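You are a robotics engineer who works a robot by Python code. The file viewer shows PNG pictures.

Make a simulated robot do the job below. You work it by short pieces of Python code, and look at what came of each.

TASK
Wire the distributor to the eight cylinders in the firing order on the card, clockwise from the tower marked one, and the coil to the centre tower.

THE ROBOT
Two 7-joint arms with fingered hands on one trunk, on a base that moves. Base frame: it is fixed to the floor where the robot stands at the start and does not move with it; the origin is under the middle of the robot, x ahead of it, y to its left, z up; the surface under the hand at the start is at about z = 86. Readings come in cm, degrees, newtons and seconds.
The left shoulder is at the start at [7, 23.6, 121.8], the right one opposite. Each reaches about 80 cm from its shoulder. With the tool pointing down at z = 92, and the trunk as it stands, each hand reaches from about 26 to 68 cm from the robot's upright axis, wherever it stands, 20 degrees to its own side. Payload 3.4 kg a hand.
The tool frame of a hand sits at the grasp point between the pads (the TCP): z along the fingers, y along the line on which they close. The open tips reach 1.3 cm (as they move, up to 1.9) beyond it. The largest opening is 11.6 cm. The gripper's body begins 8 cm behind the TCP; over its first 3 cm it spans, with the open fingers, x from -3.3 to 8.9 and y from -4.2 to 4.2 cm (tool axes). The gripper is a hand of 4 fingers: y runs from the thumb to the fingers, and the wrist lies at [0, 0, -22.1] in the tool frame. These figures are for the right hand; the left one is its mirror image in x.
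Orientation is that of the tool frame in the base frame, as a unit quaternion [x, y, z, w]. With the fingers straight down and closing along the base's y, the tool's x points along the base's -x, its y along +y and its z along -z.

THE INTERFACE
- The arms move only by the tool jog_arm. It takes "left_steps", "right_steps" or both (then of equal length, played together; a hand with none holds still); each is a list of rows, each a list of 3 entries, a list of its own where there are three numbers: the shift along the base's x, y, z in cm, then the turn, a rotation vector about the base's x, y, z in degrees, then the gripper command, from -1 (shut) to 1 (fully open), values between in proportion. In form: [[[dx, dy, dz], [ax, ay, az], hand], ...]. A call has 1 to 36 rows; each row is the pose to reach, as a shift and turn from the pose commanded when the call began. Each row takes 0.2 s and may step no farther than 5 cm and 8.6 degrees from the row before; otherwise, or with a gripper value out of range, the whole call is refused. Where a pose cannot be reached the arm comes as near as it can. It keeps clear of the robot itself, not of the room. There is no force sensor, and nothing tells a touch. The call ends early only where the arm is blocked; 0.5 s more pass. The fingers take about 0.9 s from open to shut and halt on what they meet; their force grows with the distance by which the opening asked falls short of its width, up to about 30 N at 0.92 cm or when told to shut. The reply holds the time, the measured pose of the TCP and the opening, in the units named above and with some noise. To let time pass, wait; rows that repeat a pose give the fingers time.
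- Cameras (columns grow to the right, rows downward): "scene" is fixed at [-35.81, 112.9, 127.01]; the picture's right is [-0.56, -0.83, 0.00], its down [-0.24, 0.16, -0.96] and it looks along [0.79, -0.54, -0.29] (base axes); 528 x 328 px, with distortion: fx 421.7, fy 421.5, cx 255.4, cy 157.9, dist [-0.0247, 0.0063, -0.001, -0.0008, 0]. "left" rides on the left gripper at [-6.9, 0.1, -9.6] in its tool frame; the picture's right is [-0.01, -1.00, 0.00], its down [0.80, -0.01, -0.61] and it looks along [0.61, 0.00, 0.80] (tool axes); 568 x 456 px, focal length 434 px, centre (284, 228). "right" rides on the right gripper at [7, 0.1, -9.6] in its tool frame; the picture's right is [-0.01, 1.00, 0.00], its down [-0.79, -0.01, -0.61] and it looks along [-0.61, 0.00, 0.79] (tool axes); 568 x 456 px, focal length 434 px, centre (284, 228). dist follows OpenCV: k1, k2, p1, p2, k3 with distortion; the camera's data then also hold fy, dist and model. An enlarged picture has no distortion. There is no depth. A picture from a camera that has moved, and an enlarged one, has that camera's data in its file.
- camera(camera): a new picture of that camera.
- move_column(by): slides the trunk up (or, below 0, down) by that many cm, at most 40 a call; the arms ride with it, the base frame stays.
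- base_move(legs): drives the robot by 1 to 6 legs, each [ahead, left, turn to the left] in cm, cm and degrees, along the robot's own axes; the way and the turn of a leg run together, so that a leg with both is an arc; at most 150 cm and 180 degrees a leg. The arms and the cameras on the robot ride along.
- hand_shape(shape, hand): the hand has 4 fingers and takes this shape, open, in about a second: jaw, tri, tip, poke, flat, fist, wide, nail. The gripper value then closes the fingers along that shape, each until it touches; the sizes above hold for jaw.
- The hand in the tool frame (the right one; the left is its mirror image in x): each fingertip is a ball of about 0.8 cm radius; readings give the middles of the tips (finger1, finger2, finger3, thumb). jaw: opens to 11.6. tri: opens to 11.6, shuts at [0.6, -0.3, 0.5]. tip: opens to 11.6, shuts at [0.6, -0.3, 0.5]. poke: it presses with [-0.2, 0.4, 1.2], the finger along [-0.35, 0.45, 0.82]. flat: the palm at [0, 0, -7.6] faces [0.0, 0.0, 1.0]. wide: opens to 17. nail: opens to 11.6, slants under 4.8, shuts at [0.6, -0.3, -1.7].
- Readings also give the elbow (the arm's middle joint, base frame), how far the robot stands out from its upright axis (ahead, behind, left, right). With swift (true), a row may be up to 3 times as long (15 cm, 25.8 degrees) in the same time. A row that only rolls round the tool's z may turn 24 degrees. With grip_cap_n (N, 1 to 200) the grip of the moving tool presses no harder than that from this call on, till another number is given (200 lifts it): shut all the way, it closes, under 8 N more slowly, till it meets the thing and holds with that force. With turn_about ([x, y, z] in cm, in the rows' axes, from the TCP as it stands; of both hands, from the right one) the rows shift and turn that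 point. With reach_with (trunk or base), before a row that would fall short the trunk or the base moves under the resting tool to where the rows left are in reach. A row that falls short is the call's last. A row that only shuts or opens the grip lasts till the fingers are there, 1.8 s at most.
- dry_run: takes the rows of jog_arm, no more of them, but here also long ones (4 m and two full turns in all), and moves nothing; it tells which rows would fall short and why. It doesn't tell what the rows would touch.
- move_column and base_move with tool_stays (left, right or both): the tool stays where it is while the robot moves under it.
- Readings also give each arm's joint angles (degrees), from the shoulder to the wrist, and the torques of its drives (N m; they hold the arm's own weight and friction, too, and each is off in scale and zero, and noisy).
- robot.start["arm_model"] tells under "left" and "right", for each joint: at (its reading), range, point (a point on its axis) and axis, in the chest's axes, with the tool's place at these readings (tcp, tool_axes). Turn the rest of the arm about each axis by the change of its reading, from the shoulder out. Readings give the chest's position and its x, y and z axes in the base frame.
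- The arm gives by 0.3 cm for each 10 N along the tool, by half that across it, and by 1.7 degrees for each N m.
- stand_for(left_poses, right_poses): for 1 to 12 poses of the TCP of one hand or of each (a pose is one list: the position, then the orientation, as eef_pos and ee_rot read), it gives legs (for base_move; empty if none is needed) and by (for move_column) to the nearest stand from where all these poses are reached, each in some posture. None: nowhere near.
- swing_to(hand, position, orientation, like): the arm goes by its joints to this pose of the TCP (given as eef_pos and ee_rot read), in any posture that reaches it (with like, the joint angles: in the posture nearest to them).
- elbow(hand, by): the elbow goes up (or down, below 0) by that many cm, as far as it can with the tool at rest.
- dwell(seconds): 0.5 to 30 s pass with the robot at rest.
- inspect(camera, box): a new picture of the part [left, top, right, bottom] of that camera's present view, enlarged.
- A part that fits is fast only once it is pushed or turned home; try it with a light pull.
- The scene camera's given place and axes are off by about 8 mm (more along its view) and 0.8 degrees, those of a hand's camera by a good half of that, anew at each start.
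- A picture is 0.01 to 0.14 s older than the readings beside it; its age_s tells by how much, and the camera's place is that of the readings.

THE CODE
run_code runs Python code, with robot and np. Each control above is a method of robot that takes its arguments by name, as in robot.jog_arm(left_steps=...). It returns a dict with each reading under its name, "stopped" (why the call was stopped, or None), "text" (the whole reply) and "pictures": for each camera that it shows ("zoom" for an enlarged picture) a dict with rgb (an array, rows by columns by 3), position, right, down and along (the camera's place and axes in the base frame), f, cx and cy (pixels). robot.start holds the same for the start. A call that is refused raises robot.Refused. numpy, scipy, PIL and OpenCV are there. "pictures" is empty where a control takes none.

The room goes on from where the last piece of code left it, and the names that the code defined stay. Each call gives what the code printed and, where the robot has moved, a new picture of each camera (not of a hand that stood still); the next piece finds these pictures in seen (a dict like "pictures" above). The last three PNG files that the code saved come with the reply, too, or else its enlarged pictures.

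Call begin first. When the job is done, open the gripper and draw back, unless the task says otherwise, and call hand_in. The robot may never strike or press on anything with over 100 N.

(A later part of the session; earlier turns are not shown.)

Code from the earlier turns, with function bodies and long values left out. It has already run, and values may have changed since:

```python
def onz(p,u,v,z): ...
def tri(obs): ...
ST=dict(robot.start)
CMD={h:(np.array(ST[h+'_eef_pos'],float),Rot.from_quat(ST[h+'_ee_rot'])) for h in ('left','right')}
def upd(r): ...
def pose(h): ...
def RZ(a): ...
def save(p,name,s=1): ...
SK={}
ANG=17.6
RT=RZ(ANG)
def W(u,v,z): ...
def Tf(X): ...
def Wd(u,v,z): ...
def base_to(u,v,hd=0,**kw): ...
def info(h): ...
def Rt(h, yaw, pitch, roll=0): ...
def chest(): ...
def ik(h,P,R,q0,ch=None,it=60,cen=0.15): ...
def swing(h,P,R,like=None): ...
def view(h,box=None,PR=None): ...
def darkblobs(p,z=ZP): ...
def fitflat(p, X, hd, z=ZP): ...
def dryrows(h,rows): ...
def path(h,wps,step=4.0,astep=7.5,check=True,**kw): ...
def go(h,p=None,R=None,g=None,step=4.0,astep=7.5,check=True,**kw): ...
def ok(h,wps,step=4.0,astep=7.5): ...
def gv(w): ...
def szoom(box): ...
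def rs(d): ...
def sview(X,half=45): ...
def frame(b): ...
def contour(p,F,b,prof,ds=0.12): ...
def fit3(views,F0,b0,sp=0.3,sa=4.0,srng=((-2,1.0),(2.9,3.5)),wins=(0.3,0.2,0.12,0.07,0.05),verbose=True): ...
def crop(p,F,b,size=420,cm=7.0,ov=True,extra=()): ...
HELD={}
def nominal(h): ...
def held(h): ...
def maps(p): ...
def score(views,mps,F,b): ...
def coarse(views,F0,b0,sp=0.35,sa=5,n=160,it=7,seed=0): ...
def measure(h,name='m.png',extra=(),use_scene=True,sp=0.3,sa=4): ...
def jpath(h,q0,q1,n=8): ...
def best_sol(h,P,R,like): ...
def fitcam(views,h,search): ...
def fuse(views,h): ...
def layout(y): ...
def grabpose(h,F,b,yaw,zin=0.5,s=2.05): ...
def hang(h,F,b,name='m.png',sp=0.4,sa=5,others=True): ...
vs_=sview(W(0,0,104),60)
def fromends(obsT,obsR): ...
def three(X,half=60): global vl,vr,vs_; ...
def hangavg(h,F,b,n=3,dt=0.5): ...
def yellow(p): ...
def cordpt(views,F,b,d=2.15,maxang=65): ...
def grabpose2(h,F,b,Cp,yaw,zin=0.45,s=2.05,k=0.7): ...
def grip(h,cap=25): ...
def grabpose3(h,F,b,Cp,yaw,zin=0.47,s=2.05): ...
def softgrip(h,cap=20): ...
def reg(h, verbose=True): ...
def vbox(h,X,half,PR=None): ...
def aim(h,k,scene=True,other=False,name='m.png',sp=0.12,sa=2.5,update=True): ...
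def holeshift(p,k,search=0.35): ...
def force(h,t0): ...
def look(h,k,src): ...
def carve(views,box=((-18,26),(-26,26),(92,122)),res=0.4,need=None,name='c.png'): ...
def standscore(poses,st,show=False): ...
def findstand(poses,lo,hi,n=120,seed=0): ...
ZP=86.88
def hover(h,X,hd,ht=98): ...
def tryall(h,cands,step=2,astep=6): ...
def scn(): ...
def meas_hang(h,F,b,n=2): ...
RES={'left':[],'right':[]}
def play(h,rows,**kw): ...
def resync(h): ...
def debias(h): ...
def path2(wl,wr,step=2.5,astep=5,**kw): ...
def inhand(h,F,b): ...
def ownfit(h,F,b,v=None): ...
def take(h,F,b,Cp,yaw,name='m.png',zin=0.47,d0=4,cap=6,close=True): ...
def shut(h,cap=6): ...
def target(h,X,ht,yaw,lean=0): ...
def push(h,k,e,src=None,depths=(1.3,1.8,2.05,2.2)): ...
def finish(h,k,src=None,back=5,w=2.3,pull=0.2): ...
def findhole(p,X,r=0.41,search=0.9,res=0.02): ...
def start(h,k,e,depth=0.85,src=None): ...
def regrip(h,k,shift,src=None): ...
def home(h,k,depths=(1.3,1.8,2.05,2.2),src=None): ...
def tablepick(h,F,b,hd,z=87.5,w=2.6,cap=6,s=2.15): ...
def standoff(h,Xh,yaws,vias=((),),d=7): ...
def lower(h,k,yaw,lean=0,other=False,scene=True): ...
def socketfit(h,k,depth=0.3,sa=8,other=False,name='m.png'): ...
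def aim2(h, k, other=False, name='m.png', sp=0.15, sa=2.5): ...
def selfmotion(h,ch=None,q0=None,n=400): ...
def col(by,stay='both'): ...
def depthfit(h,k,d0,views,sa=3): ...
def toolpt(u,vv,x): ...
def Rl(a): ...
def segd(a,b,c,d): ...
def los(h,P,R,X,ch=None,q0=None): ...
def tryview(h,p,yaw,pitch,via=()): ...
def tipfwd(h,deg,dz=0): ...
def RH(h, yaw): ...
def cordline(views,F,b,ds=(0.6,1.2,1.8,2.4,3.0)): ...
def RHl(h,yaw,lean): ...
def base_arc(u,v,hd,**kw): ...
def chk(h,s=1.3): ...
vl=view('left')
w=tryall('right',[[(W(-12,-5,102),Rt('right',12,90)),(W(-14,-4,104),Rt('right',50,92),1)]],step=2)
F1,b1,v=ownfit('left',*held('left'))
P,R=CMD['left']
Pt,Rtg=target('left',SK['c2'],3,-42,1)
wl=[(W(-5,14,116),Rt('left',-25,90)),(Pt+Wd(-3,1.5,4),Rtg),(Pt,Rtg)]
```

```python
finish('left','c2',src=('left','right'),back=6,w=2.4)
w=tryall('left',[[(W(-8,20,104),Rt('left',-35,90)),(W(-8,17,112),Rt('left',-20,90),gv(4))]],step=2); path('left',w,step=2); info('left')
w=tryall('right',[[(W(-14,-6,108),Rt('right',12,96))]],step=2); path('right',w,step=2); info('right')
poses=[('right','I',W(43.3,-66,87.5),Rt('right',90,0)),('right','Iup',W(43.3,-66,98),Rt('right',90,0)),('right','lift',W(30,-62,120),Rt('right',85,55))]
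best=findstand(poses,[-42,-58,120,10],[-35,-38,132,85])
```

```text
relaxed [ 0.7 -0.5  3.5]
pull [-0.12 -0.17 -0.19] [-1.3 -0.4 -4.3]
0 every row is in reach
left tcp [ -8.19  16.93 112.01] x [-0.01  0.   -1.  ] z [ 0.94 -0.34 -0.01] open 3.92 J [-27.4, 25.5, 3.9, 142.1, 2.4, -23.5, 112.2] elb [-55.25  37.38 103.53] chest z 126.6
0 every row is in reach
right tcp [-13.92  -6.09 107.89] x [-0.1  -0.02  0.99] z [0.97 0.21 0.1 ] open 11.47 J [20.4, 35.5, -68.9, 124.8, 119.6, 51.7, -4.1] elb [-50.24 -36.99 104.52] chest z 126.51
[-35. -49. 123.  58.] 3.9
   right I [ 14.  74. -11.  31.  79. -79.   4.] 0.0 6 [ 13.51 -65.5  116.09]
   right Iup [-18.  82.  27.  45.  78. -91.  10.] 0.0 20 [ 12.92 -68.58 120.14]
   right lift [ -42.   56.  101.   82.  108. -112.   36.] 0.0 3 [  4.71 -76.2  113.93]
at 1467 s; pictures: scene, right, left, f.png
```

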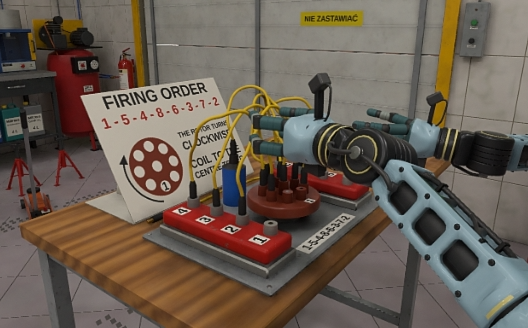

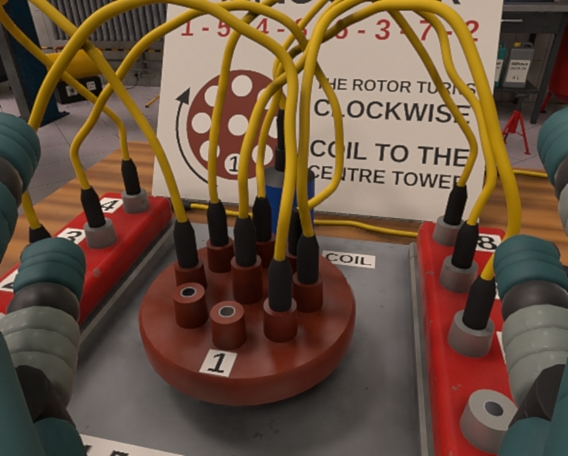

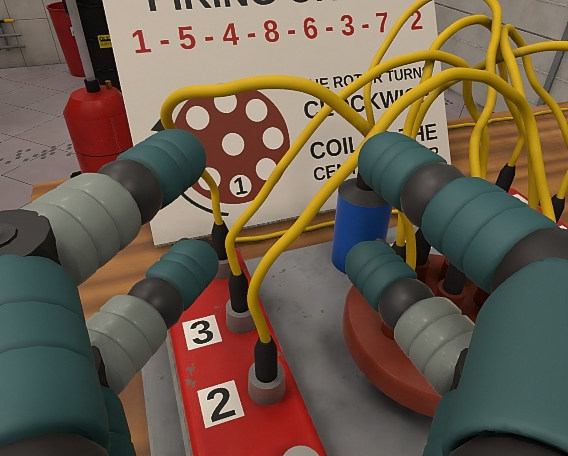

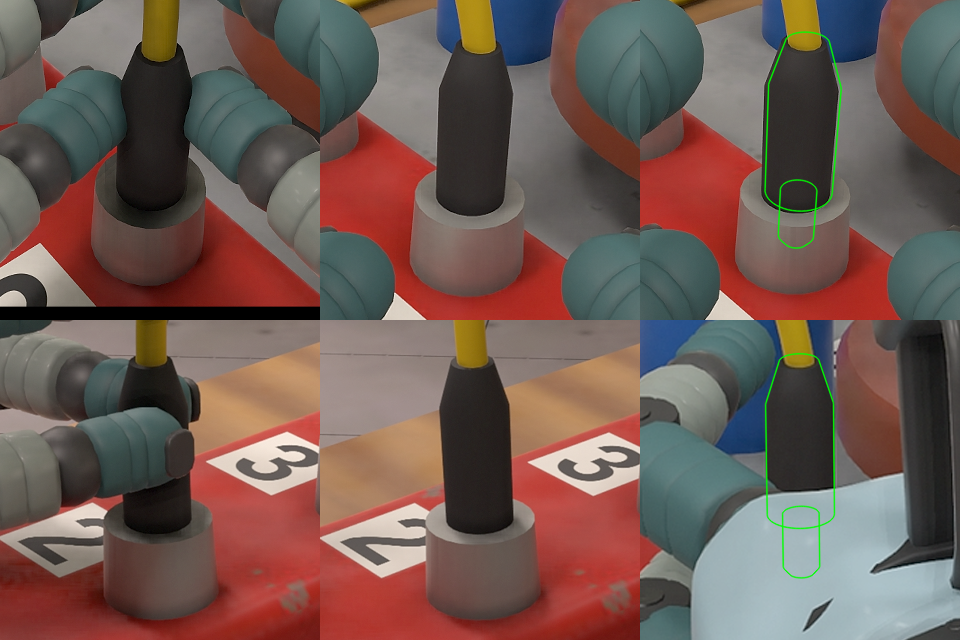

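```python
def RB(x,y,z):
    bx,by,h=ST['robot x, y, heading']; return np.array([bx,by,0])+RZ(h).apply([x,y,z])
def HD(): return ST['robot x, y, heading'][2]-ANG
Pq=RB(52,-30,116); Rq=Rt('right',HD()+15,55)
q,e_,m,pts=ik('right',Pq,Rq,[35,30,-30,100,50,-70,100],chest(),it=60,cen=0.1); print(q.round(0),e_,m); print(jpath('right',ST['right_joint angles'],q,6).round(1))
print(ok('right',[(W(-16,-14,112),Rt('right',5,85),gv(5)),(Pq,Rq)]))
```

```text
[  7.  62.   9. 130.  58. -67. 109.] 2.7610243903566783e-14 14.399785456718575
[[-14.2  -6.2 108.2   1.    0.2   0.1  -0.1  -0.    1. ]
 [-12.8  -7.7 114.6   0.9   0.4   0.3  -0.2  -0.2   1. ]
 [-12.8  -9.  118.    0.8   0.5   0.3  -0.2  -0.2   0.9]
 [-12.8 -11.5 118.1   0.7   0.7   0.2  -0.1  -0.1   1. ]
 [-12.3 -16.7 116.2   0.7   0.7  -0.1   0.1   0.1   1. ]
 [-12.1 -25.4 114.8   0.8   0.4  -0.4   0.4   0.2   0.9]
 [-13.8 -36.6 116.    0.8   0.1  -0.6   0.6   0.    0.8]]
(False, 'right hand would fall short: row 4, 5, 6, 7, 8, 9 (row 4: joint 4 at its end (1 is at the shoulder); short by 3.5 cm and 5.0 degrees; another posture of the arm reaches the last pose; with reach_with the robot looks for a place from which the rows are in reach)')
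at 1467 s; pictures: scene
```

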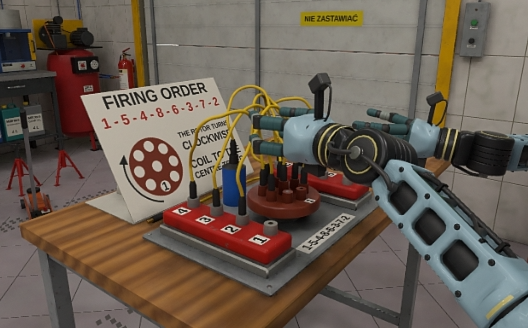

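```python
go('right',g=gv(5)); base_to(-68,2,-10); base_to(-68,-30,-10)
Pq=RB(56,-28,114); Rq=Rt('right',HD()+15,55)
q,e_,m,pts=ik('right',Pq,Rq,[35,30,-30,100,50,-70,100],chest(),it=60,cen=0.1); print(q.round(0),e_,m)
swing('right',Pq,Rq,like=q); info('right')
base_to(-68,-30,30); base_to(-48,-32,30); info('right'); info('left')
```

```text
base [-68.     1.75] -10.2
base [-68.11 -29.75] -10.4
[ 19.  54.  -5. 123.  51. -68. 108.] 2.3434312631407788e-14 21.209258399610874
right tcp [-17.97 -67.27 114.15] x [0.57 0.04 0.82] z [ 0.82  0.07 -0.57] open 4.98 J [19.8, 59.2, -7.7, 123.4, 52.4, -65.4, 111.3] elb [-62.27 -78.2  113.99] chest z 126.38
base [-68.11 -30.01] 30.3
base [-47.92 -32.11] 29.9
right tcp [ 14.46 -28.31 114.08] x [0.41 0.41 0.82] z [ 0.58  0.58 -0.57] open 4.98 J [19.7, 59.2, -7.7, 123.4, 52.4, -65.4, 111.3] elb [-11.67 -65.39 113.85] chest z 126.32
left tcp [-18.13  12.55 111.82] x [ 0.  0. -1.] z [ 0.94  0.35 -0.  ] open 3.92 J [-27.4, 25.5, 3.9, 141.9, 2.4, -23.1, 112.2] elb [-67.33  -2.2  103.54] chest z 126.32
at 1481 s; pictures: scene, right, left
```

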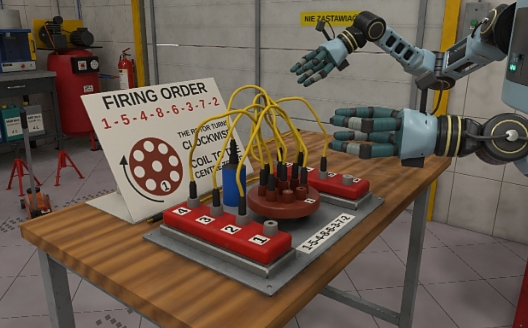

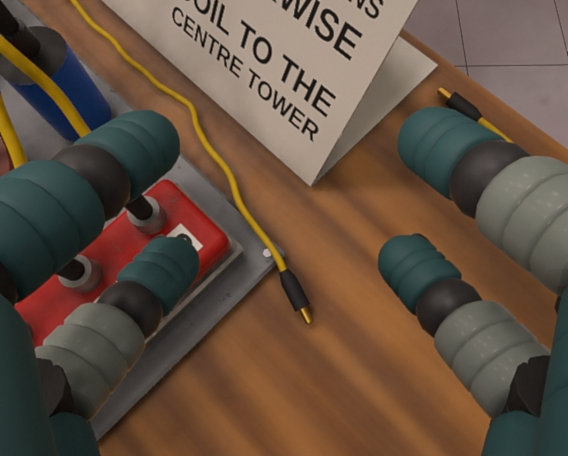

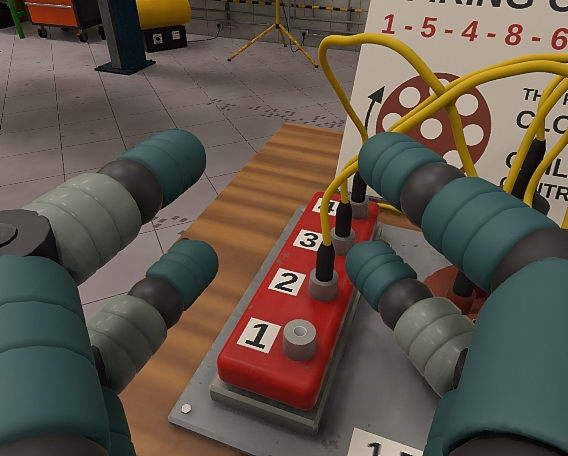

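```python
vr=view('right'); X=onz(vr,294,289,87.0); d=Tf(onz(vr,286,272,87.2))-Tf(onz(vr,303,307,86.9)); hd=np.degrees(np.arctan2(d[1],d[0])); print(Tf(X),hd,Tf(onz(vr,283,254,87)),Tf(onz(vr,232,246,91.8)),Tf(onz(vr,311,185,86.15)))
b=Wd(np.cos(np.radians(hd)),np.sin(np.radians(hd)),0); F=X-1.7*b
w=tryall('right',[[(W(15,-31,102),Rt('right',hd-20,35),gv(6))]]); path('right',w); va=vbox('right',X,90)
w=tryall('right',[[(W(16,-27,97),Rt('right',hd,5))],[(W(15,-28,97),Rt('right',hd,15))]]); print(w is not None)
if w: path('right',w); vb=vbox('right',X,110); F,b,sc=coarse([va,vb],F,b,0.4,8); F,b=fit3([va,vb],F,b,wins=(0.15,0.1,0.07,0.05)); print(Tf(F),RT.inv().apply(b)); save(np.hstack([crop(va,F,b,cm=12),crop(vb,F,b,cm=12)]),'m.png')
info('right')
```

```text
[ 16.87 -26.65  87.  ] 70.76549916196045 [ 18.41 -23.78  87.  ] [ 15.25 -21.41  91.8 ] [ 25.22 -20.74  86.15]
0 every row is in reach
0 every row is in reach
True
fit n [116, 106] med cm 0.007
[ 16.15 -28.14  86.77] [0.31 0.94 0.13]
right tcp [ 16.13 -27.11  96.87] x [0.33 0.94 0.08] z [ 0.03  0.08 -1.  ] open 5.93 J [54.0, 34.7, -41.9, 72.1, 55.5, -97.7, 70.4] elb [ -5.29 -50.82 114.22] chest z 126.49
at 1484 s; pictures: scene, right, left, m.png
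```

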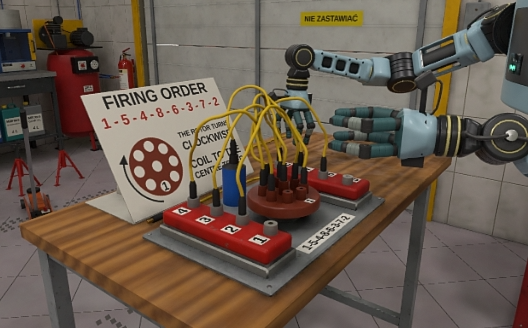

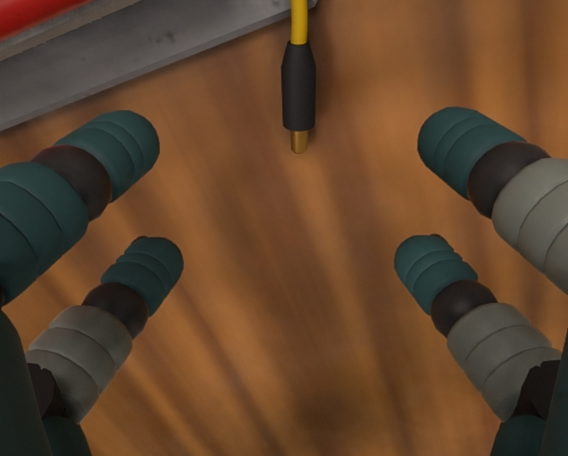

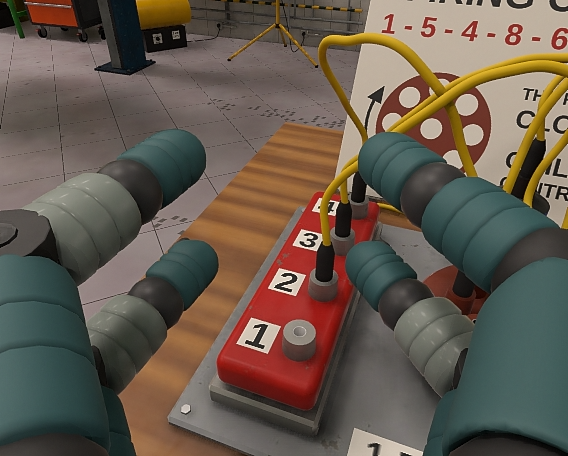

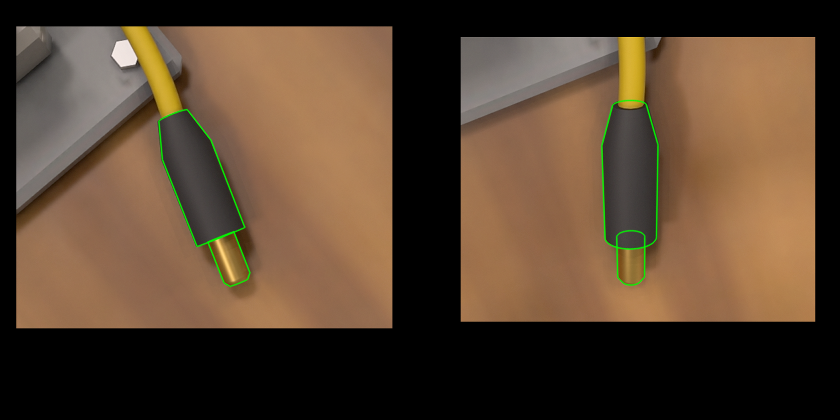

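```python
hd=np.degrees(np.arctan2(0.94,0.31)); bh=Wd(np.cos(np.radians(hd)),np.sin(np.radians(hd)),0); Rg=Rt('right',hd,0); Pg=F+1.6*b-1.9*bh; RES['right']=[]
for zz in (95,92,90): path('right',[([Pg[0],Pg[1],zz],Rg,gv(2.6))])
debias('right'); path('right',[([Pg[0],Pg[1],88.4],Rg),([Pg[0],Pg[1],87.5],Rg)],step=1.5); print('z err',round(pose('right')[0][2]-87.5,2)); a0=view('right')
go('right',g=gv(2.0)); grip('right',6); a1=view('right')
T=Tf(Pg); w=[(W(T[0],T[1],88.3),Rg),(W(T[0]-0.5,T[1]-6,88.3),Rt('right',78,0)),(W(17,-54,88.3),Rt('right',88,0))]; print(ok('right',w))
path('right',w[:2],step=1); grip('right',6); save(np.hstack([a0['rgb'],a1['rgb']]),'m.png')
```

```text
debias right 3 [ 0.16 -0.07 -0.02] [ 0.03  0.26 -0.19]
z err 0.07
gap plug 1.26 gap cord 2.66 mid -0.03
(True, 'every row is in reach')
gap plug 1.26 gap cord 2.66 mid -0.03
at 1492 s; pictures: scene, right, left, m.png
```

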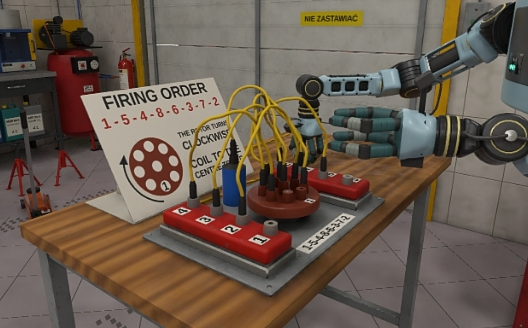

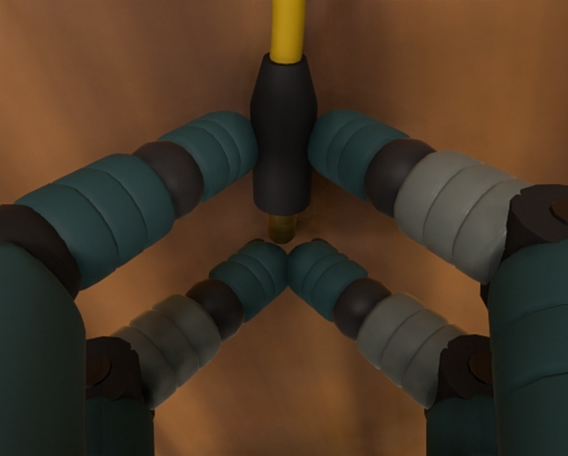

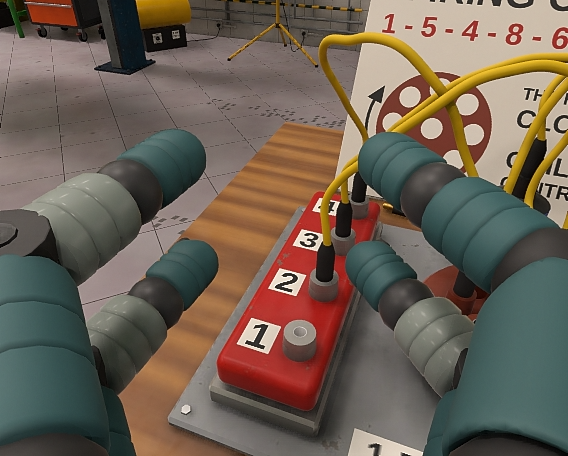

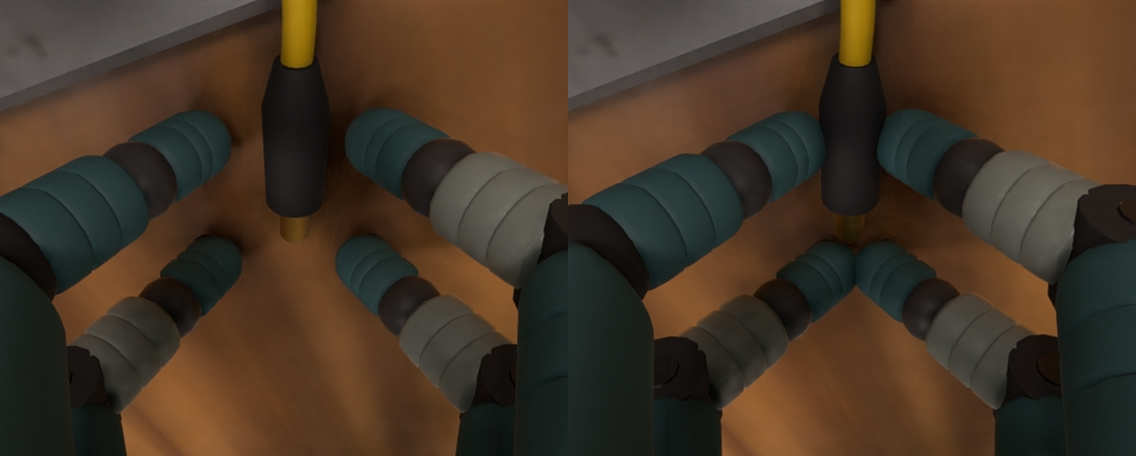

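```python
path('right',w[2:],step=1.2,astep=2); grip('right',6); go('right',W(17,-54,87.6),step=0.5); go('right',g=gv(3)); go('right',W(17,-53,96),step=2)
X=W(17.05,-52,ZP); F,b,hd=hover('right',X,88); info('right')
```

```text
gap plug 1.26 gap cord 2.66 mid -0.03
plug [ 16.8  -53.82  86.88] hd 86.5 rms 0.42 off -1.87
right tcp [ 17.19 -47.54  97.98] x [0.04 1.   0.  ] z [ 0.  0. -1.] open 5.89 J [42.4, 63.7, -35.7, 82.2, 69.4, -96.3, 40.1] elb [ -8.52 -63.91 117.75] chest z 126.28
at 1501 s; pictures: scene, right, left, f.png
```

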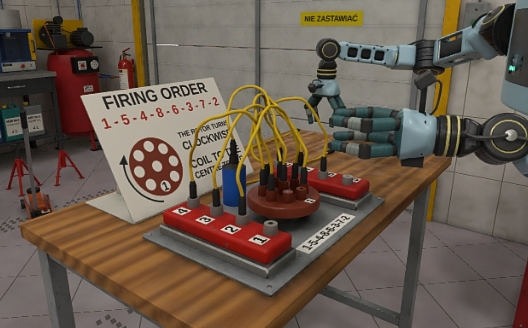

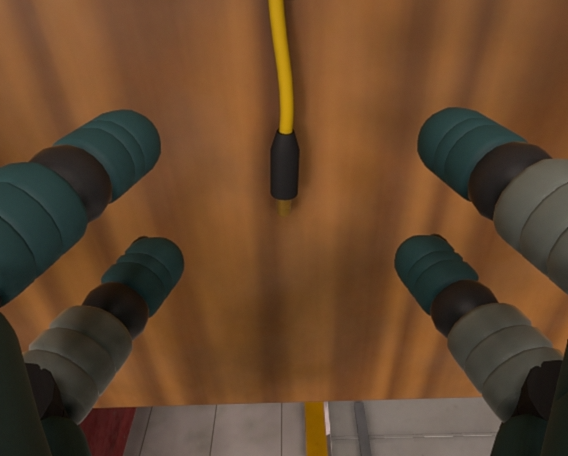

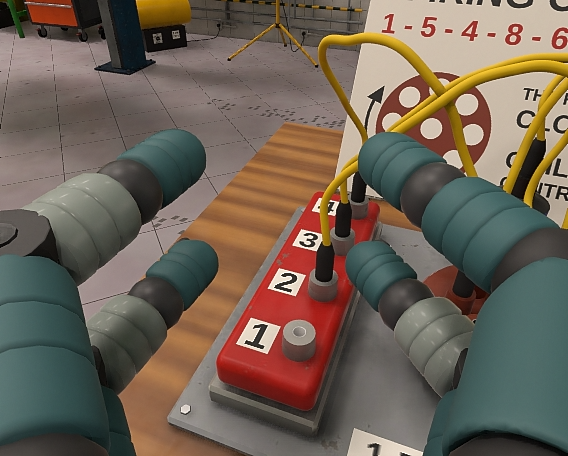

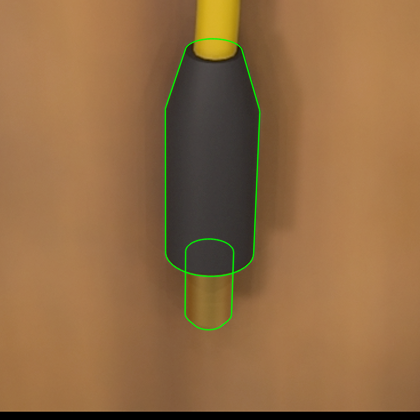

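```python
a=tablepick('right',F,b,hd)
w=tryall('right',[[(W(18,-56,100),Rt('right',88,12)),(W(18,-56,118),Rt('right',86,50)),(W(15,-51,132),Rt('right',85,82)),(W(13,-49,138),Rt('right',85,88))]],step=2.5,astep=6)
if a and w:
    path('right',w[:1],step=1.5,astep=4); s1=scn(); grip('right',6); path('right',w[1:2],step=1.5,astep=4); s2=scn(); grip('right',6); info('right'); save(np.hstack([s1['rgb'],s2['rgb']]),'f.png')
```

```text
debias right 8 [ 0.04 -0.04  0.01] [ 0.1  -0.09  0.11]
plug [ 16.85 -53.87  86.88] hd 86.1 rms 0.39 off -1.77
z err 0.03
gap plug 2.63 gap cord 1.91 mid -0.06
0 every row is in reach
gap plug 2.63 gap cord 1.91 mid -0.06
gap plug 2.63 gap cord 1.91 mid -0.06
right tcp [ 17.97 -56.03 117.98] x [0.04 0.64 0.76] z [ 0.05  0.76 -0.64] open 0.05 J [30.4, 86.4, -13.3, 61.2, 128.6, -94.5, 13.5] elb [-13.42 -70.7  125.86] chest z 126.49
at 1514 s; pictures: scene, right, m.png, f.png
```

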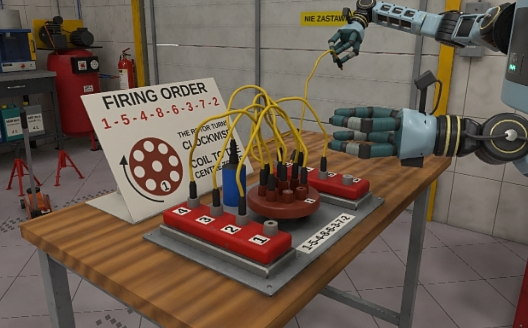

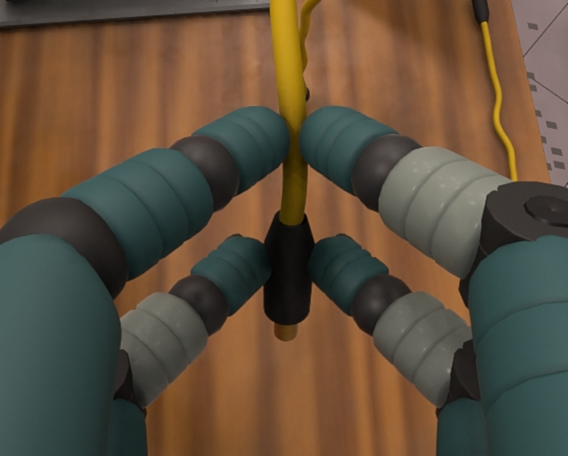

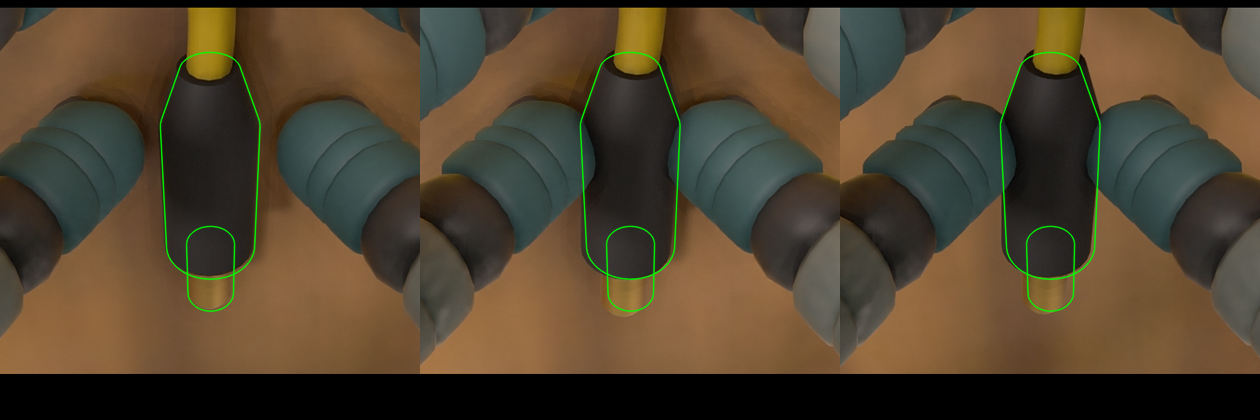

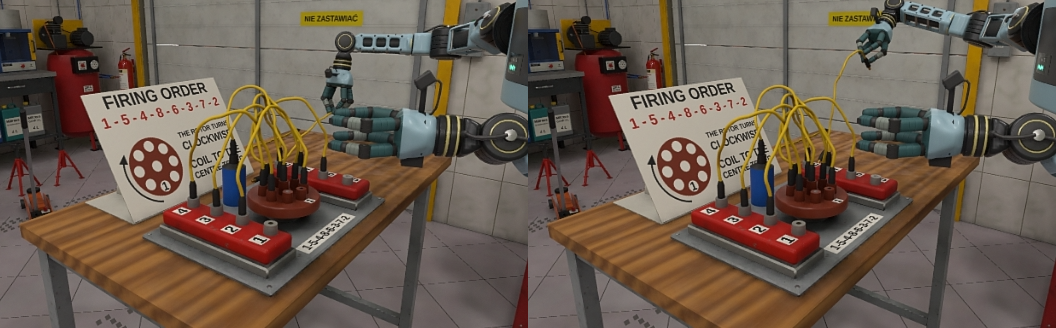

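```python
upd(robot.elbow(hand='right',by=-10)); info('right')
w=tryall('right',[[(W(15,-48,130),Rt('right',80,80)),(W(11,-42,138),Rt('right',78,88))]],step=2,astep=5); path('right',w,step=1.5,astep=4); info('right'); grip('right',6)
base_arc(-55,-36,8); info('right'); info('left'); grip('right',6)
```

```text
right tcp [ 17.98 -55.93 117.88] x [0.04 0.64 0.77] z [ 0.05  0.76 -0.64] open 0.05 J [32.4, 67.5, 15.8, 61.1, 98.3, -110.5, 20.6] elb [-10.54 -67.13 119.52] chest z 126.18
0 every row is in reach
right tcp [ 10.96 -42.   137.97] x [0.01 0.04 1.  ] z [ 0.21  0.98 -0.04] open 0.04 J [20.8, 56.0, 36.6, 102.1, 115.9, -78.2, 60.2] elb [-12.   -65.94 114.19] chest z 126.56
gap plug 2.63 gap cord 1.77 mid -0.06
base [-54.71 -36.13] 8.0 None
right tcp [ -4.32 -67.39 138.04] x [0.02 0.03 1.  ] z [ 0.56  0.83 -0.04] open 0.04 J [20.9, 56.0, 36.6, 102.0, 115.9, -78.2, 60.1] elb [-34.29 -80.67 114.29] chest z 126.55
left tcp [-10.49  -6.   111.98] x [ 0.  0. -1.] z [ 1.   -0.03  0.  ] open 3.92 J [-27.4, 25.4, 3.9, 141.7, 2.3, -22.8, 112.1] elb [-61.64  -1.01 103.26] chest z 126.55
gap plug 2.48 gap cord 1.77 mid 0.01
at 1522 s; pictures: scene, right, left
```

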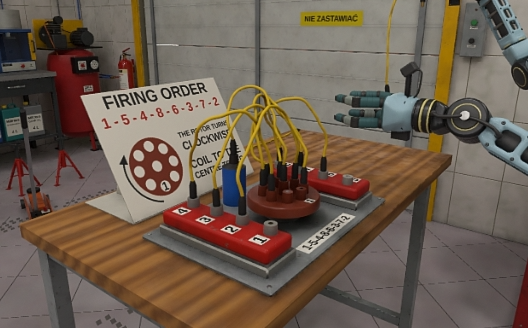

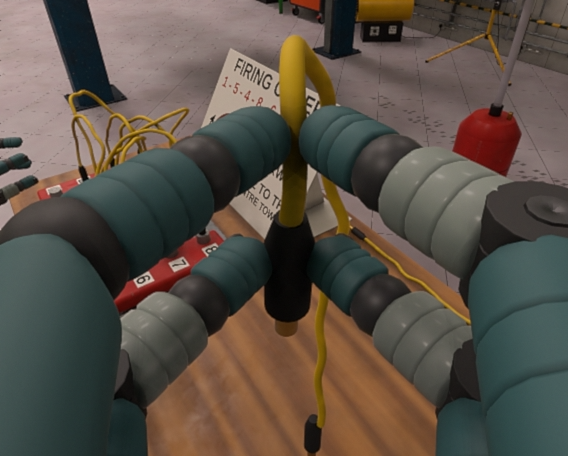

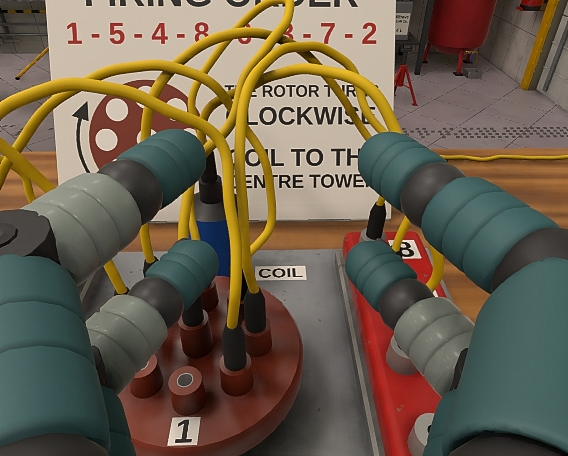

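```python
info('left');info('right')
print(ok('right',[(W(-2,-45,140),Rt('right',75,90))],2,4))
print(ok('left',[(W(-9,-22,113),Rt('left',-8,90))],2,4))
p=scn(); save(p,'s.png',2)
```

```text
left tcp [-10.31  -5.91 111.92] x [ 0. -0. -1.] z [ 1.   -0.03  0.  ] open 3.92 J [-27.4, 25.4, 3.8, 141.7, 2.3, -22.8, 112.1] elb [-61.64  -1.01 103.26] chest z 126.56
right tcp [ -4.24 -67.41 138.03] x [0.02 0.03 1.  ] z [ 0.56  0.83 -0.04] open 0.04 J [20.9, 56.0, 36.6, 102.0, 115.9, -78.2, 60.1] elb [-34.29 -80.67 114.29] chest z 126.56
(True, 'every row is in reach')
(True, 'every row is in reach')
at 1525 s; pictures: scene, left, s.png
```

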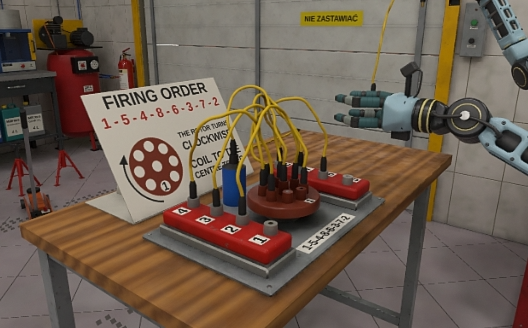

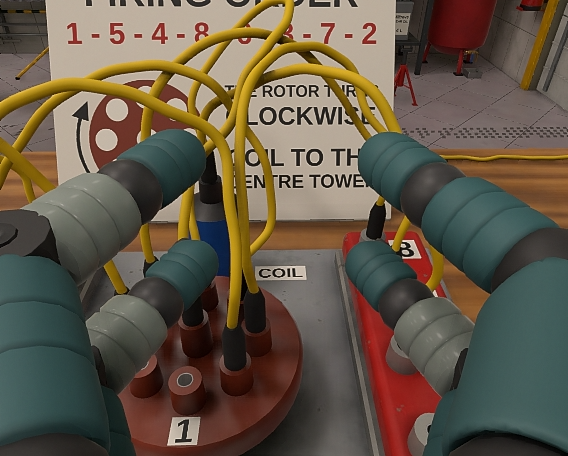

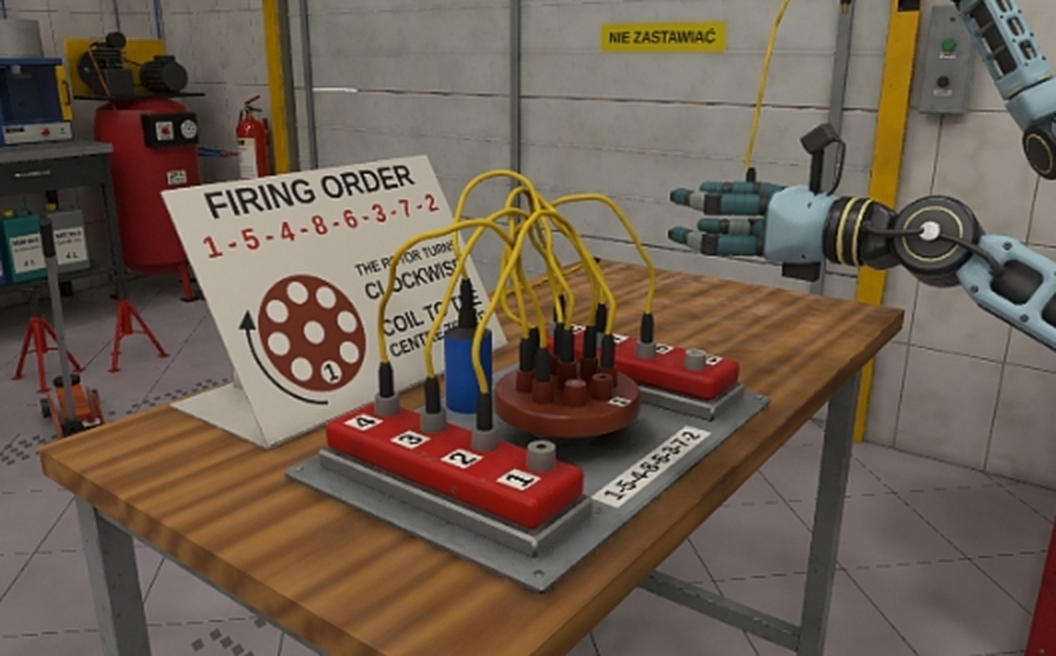

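```python
path('right',[(W(-2,-48,140),Rt('right',75,90))],step=1.2,astep=2.5)
path('left',[(W(-9,-22,113),Rt('left',-8,90))],step=2.5,astep=4)
upd(robot.dwell(seconds=12)); grip('right',6)
three(W(0,-37,110),70); info('left'); info('right')
```

```text
gap plug 2.48 gap cord 1.77 mid 0.01
left tcp [ -9.09 -21.92 112.9 ] x [-0.  0. -1.] z [ 0.99 -0.14 -0.  ] open 3.92 J [-18.2, 5.8, -25.2, 140.0, -18.8, -32.2, 103.3] elb [-57.47 -10.84  99.67] chest z 126.61
right tcp [ -1.86 -47.93 140.07] x [-0.  0.  1.] z [ 0.26  0.96 -0.  ] open 0.04 J [49.1, 48.3, -4.4, 102.7, 116.5, -65.3, 60.9] elb [-26.52 -76.31 116.6 ] chest z 126.61
at 1547 s; pictures: scene, right, left, h.png
```

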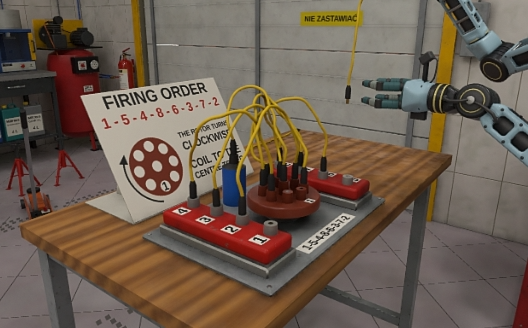

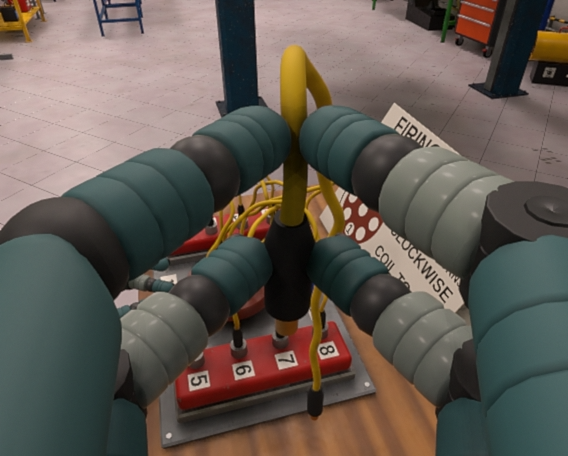

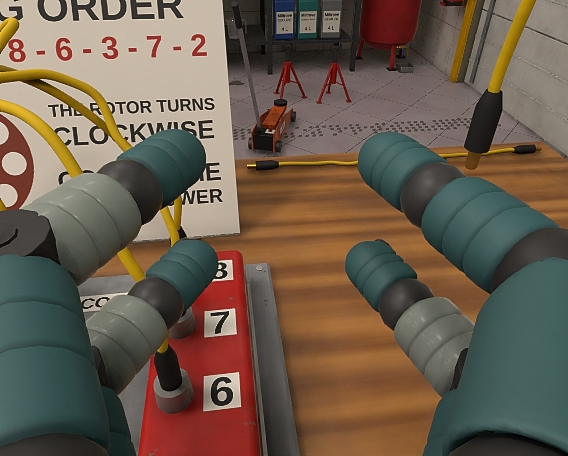

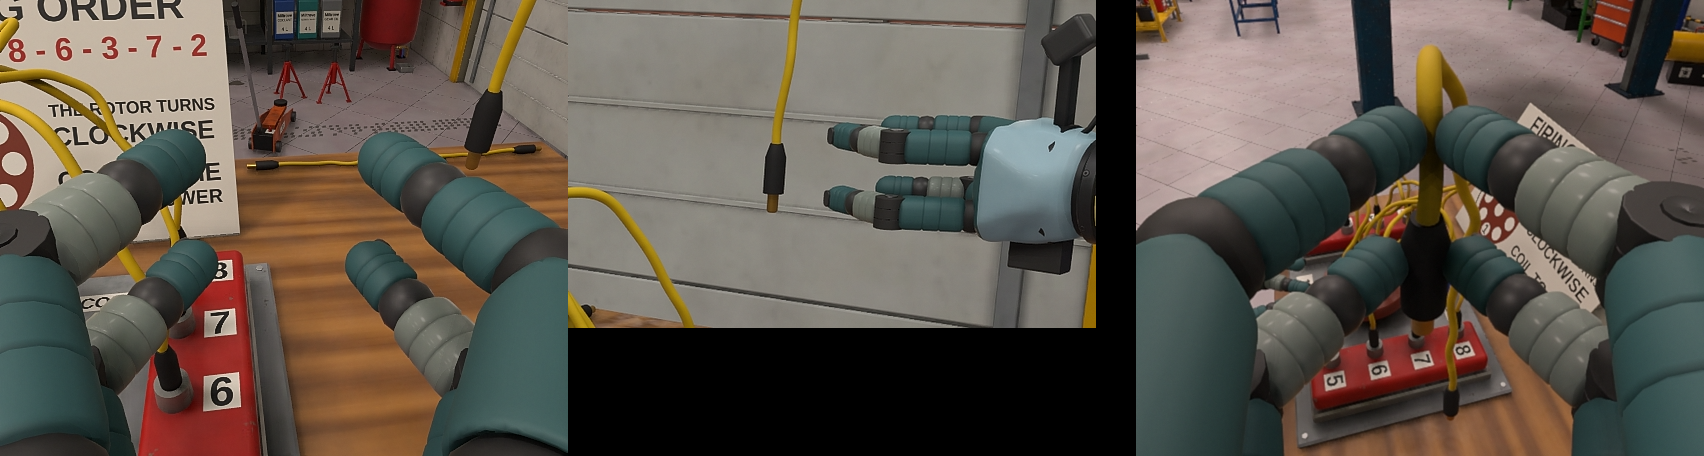

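```python
Xh,r_=tri([(vl,484,121),(vs_,774-568,170),(vr,1451-1136,402)]); print(Tf(Xh),r_)
chk('right')
F,b,yaw=standoff('left',Xh,[-12,-8,-15,-5,0]); F,b,Cp,off=meas_hang('left',F,b)
```

```text
[  3.92 -35.91 109.85] [0.1331837054539829, 0.17516617935473897, 0.17139138703614298]
own [-2.6   0.    0.79] [ 1.    0.03 -0.07]
gap plug 2.48 gap cord 1.77 mid 0.01
-12 every row is in reach
debias left 5 [ 0.01  0.19 -0.08] [-0.02  0.1   0.1 ]
left tcp [ -3.35 -34.09 111.99] x [-0.  0. -1.] z [ 0.98 -0.21 -0.  ] open 3.92 J [-3.2, -7.1, -39.1, 118.1, -36.6, -32.9, 114.1] elb [-49.84 -16.62  99.22] chest z 126.57
fit n [102, 145] med cm 0.009
hang score 7.9 [  3.94 -35.66 108.15] [-0.   -0.01  1.  ]
fit n [96, 145] med cm 0.009
hang score 8.0 [  3.94 -35.65 108.18] [-0.   -0.01  1.  ]
fit n [96, 145] med cm 0.009
hang score 8.0 [  3.94 -35.66 108.17] [-0.   -0.01  1.  ]
cord off [ 0.03 -0.03 -0.  ] 0.3
at 1555 s; pictures: scene, right, left, h.png
```

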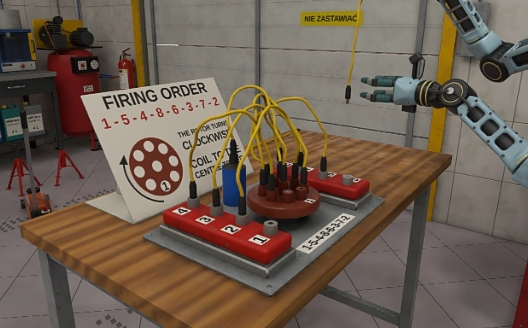

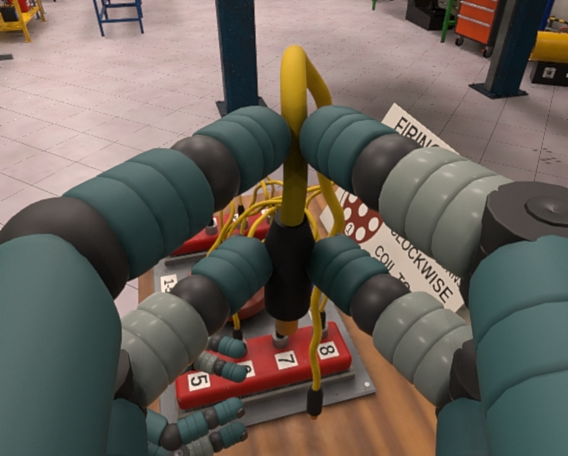

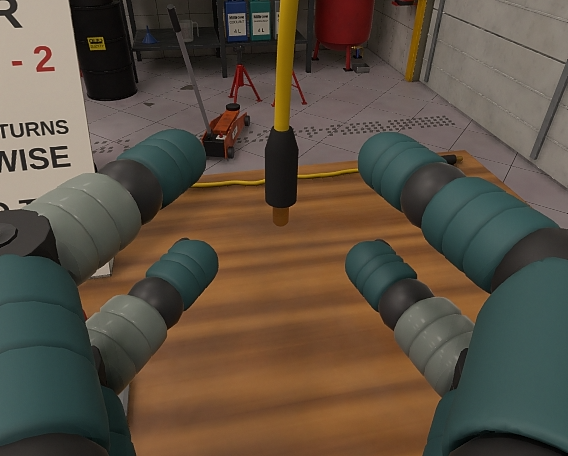

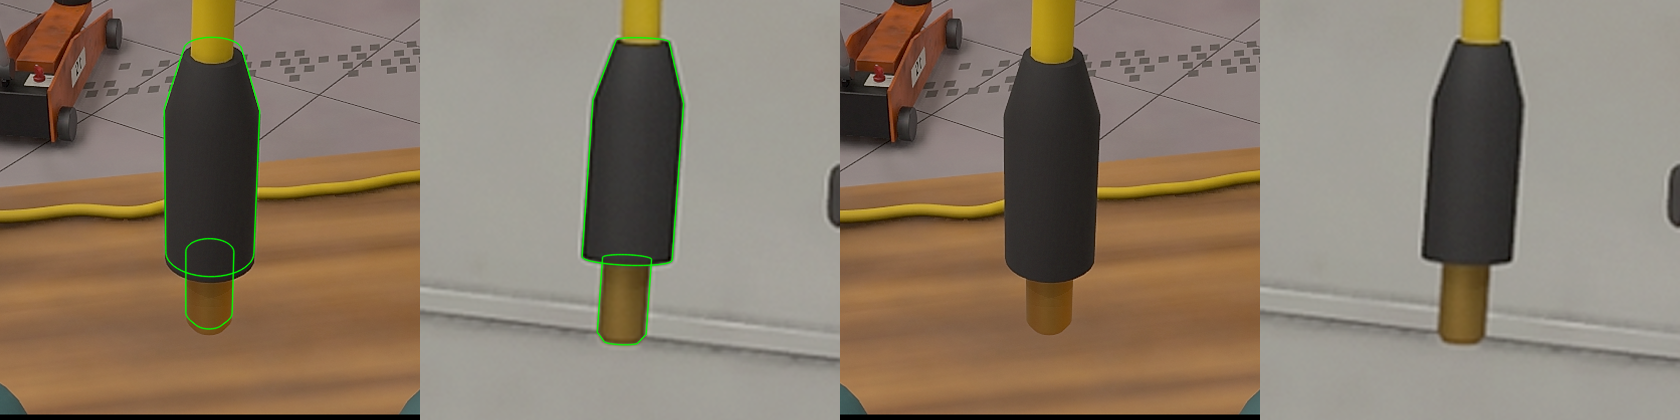

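```python
take('left',F,b,Cp,yaw,zin=0.40,close=False)
```

```text
planned [ 1.9 -0.   0.4] own [ 1.88 -0.    0.2 ]
own+scene [ 1.9  -0.    0.24]
at 1558 s; pictures: scene, left, m.png
```

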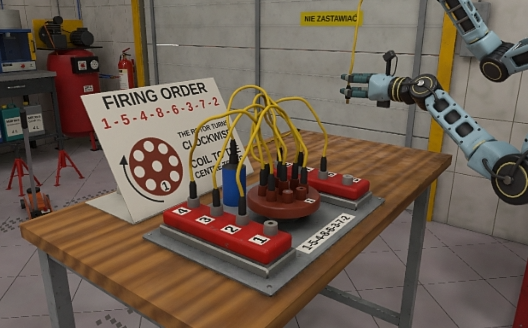

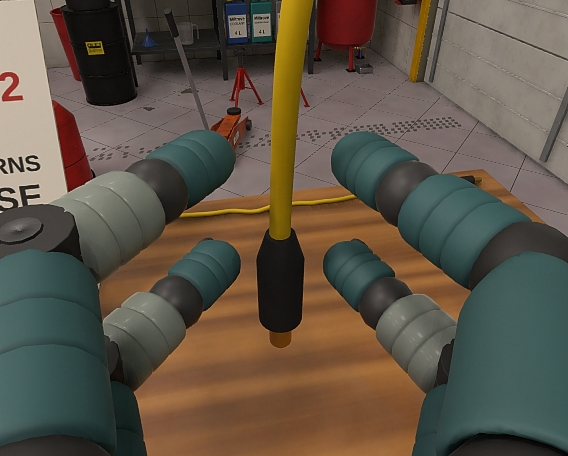

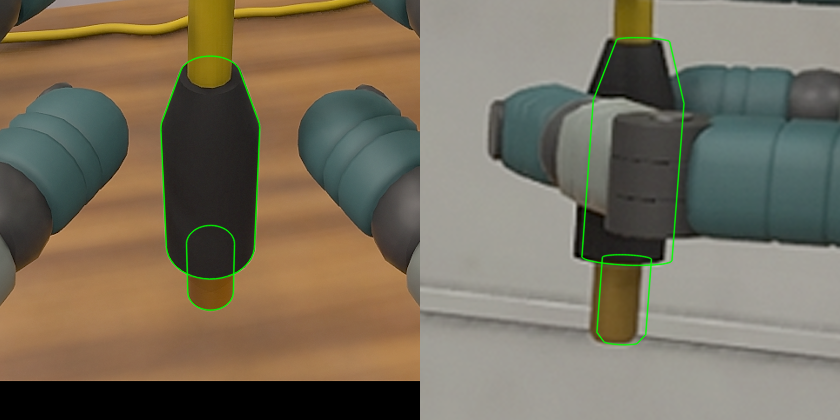

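```python
P,R=CMD['left']; go('left',P-R.apply([0,0,0.07]),R)
a,im=shut('left'); save(np.hstack(im),'m.png'); chk('left')
```

```text
gap plug 2.48 gap cord 2.01 mid -0.06
after [ 1.89 -0.14  0.49] [-1.    0.01  0.07]
own [ 2.69 -0.15  0.29] [-1.    0.01  0.07]
gap plug 2.48 gap cord 2.01 mid -0.06
at 1561 s; pictures: scene, left, m.png
```

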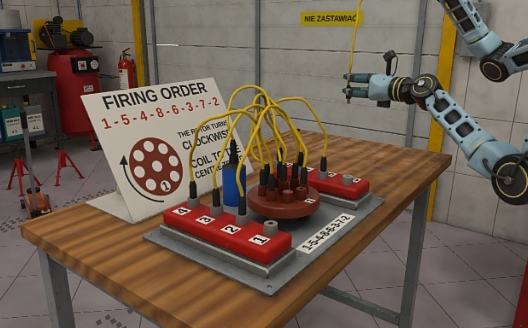

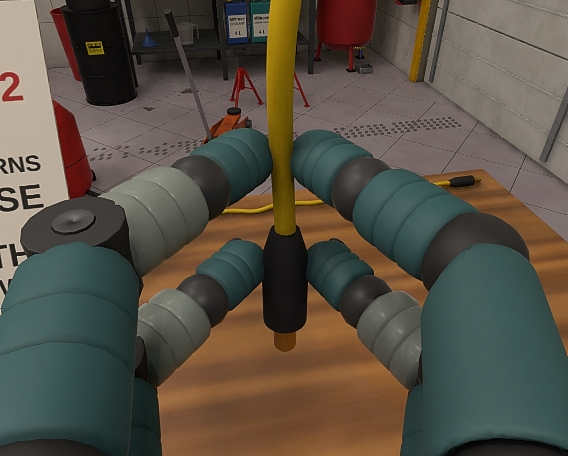

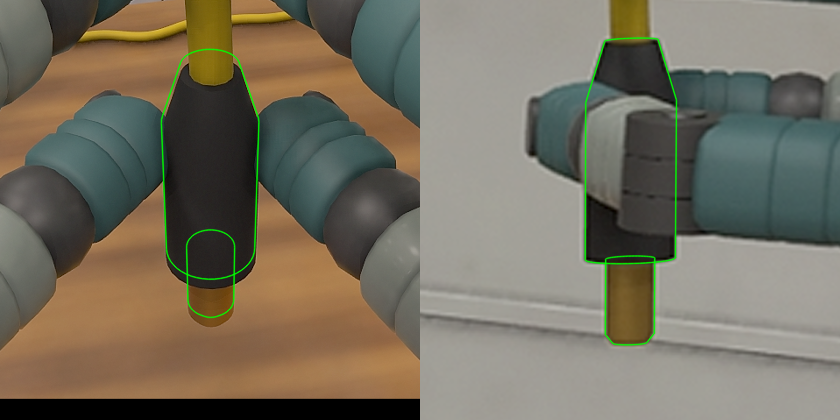

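```python
upd(robot.dwell(seconds=4)); chk('left'); print(np.array(ST['left_fingertips']))
upd(robot.dwell(seconds=4)); chk('left')
```

```text
own [ 2.68 -0.16  0.28] [-1.    0.01  0.07]
gap plug 2.48 gap cord 2.01 mid -0.06
[[-1.92  1.09  0.63]
 [ 1.9   1.18  0.53]
 [ 1.86 -1.3   0.51]
 [-1.81 -0.92  0.57]]
own [ 2.69 -0.16  0.29] [-1.    0.01  0.07]
gap plug 2.48 gap cord 2.01 mid -0.06
at 1570 s; pictures: scene, 3596_zoom.png, 3600_zoom.png
```

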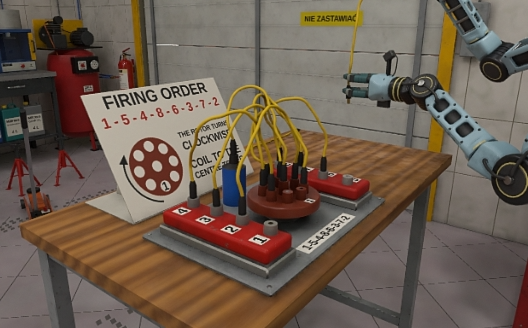

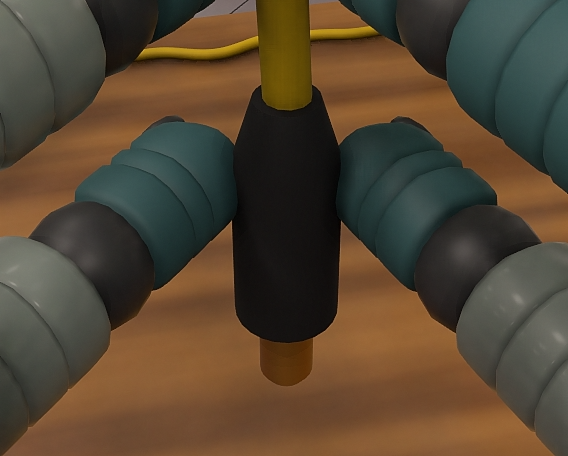

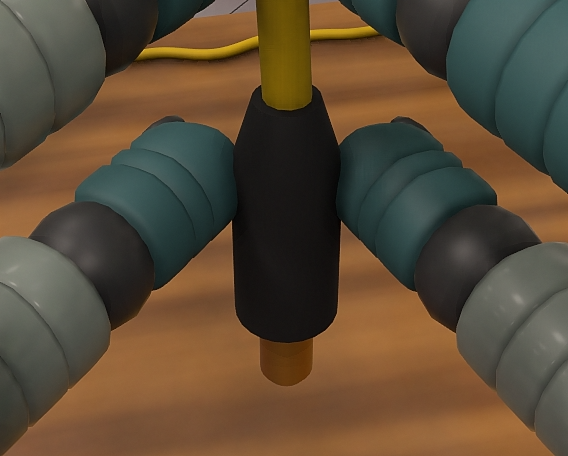

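```python
info('right'); info('left')
wl=[(W(3,-30,125),Rt('left',-10,90)),(W(3,-23,139),Rt('left',-8,90))]
wr=[(W(0,-46,127),Rt('right',65,90)),(W(2,-37.5,113.5),Rt('right',55,90))]
print(ok('left',wl,2.5,5),ok('right',wr,2.5,5))
path2(wl,wr,step=1.5,astep=3); chk('left'); three(W(3,-30,118),80)
```

```text
right tcp [ -1.88 -47.93 140.09] x [-0.  0.  1.] z [ 0.26  0.96 -0.  ] open 0.04 J [49.1, 48.4, -4.3, 102.9, 116.4, -65.2, 61.1] elb [-26.18 -76.16 116.63] chest z 126.58
left tcp [  3.69 -35.54 112.1 ] x [-0.    0.01 -1.  ] z [ 0.98 -0.21 -0.  ] open 0.17 J [14.0, -6.8, -39.5, 102.3, -36.9, -34.5, 125.1] elb [-42.21 -15.3  100.91] chest z 126.58
(True, 'every row is in reach') (True, 'every row is in reach')
own [ 2.63 -0.16  0.25] [-1.    0.02  0.06]
gap plug 2.48 gap cord 2.09 mid -0.06
at 1576 s; pictures: scene, right, left, h.png
```

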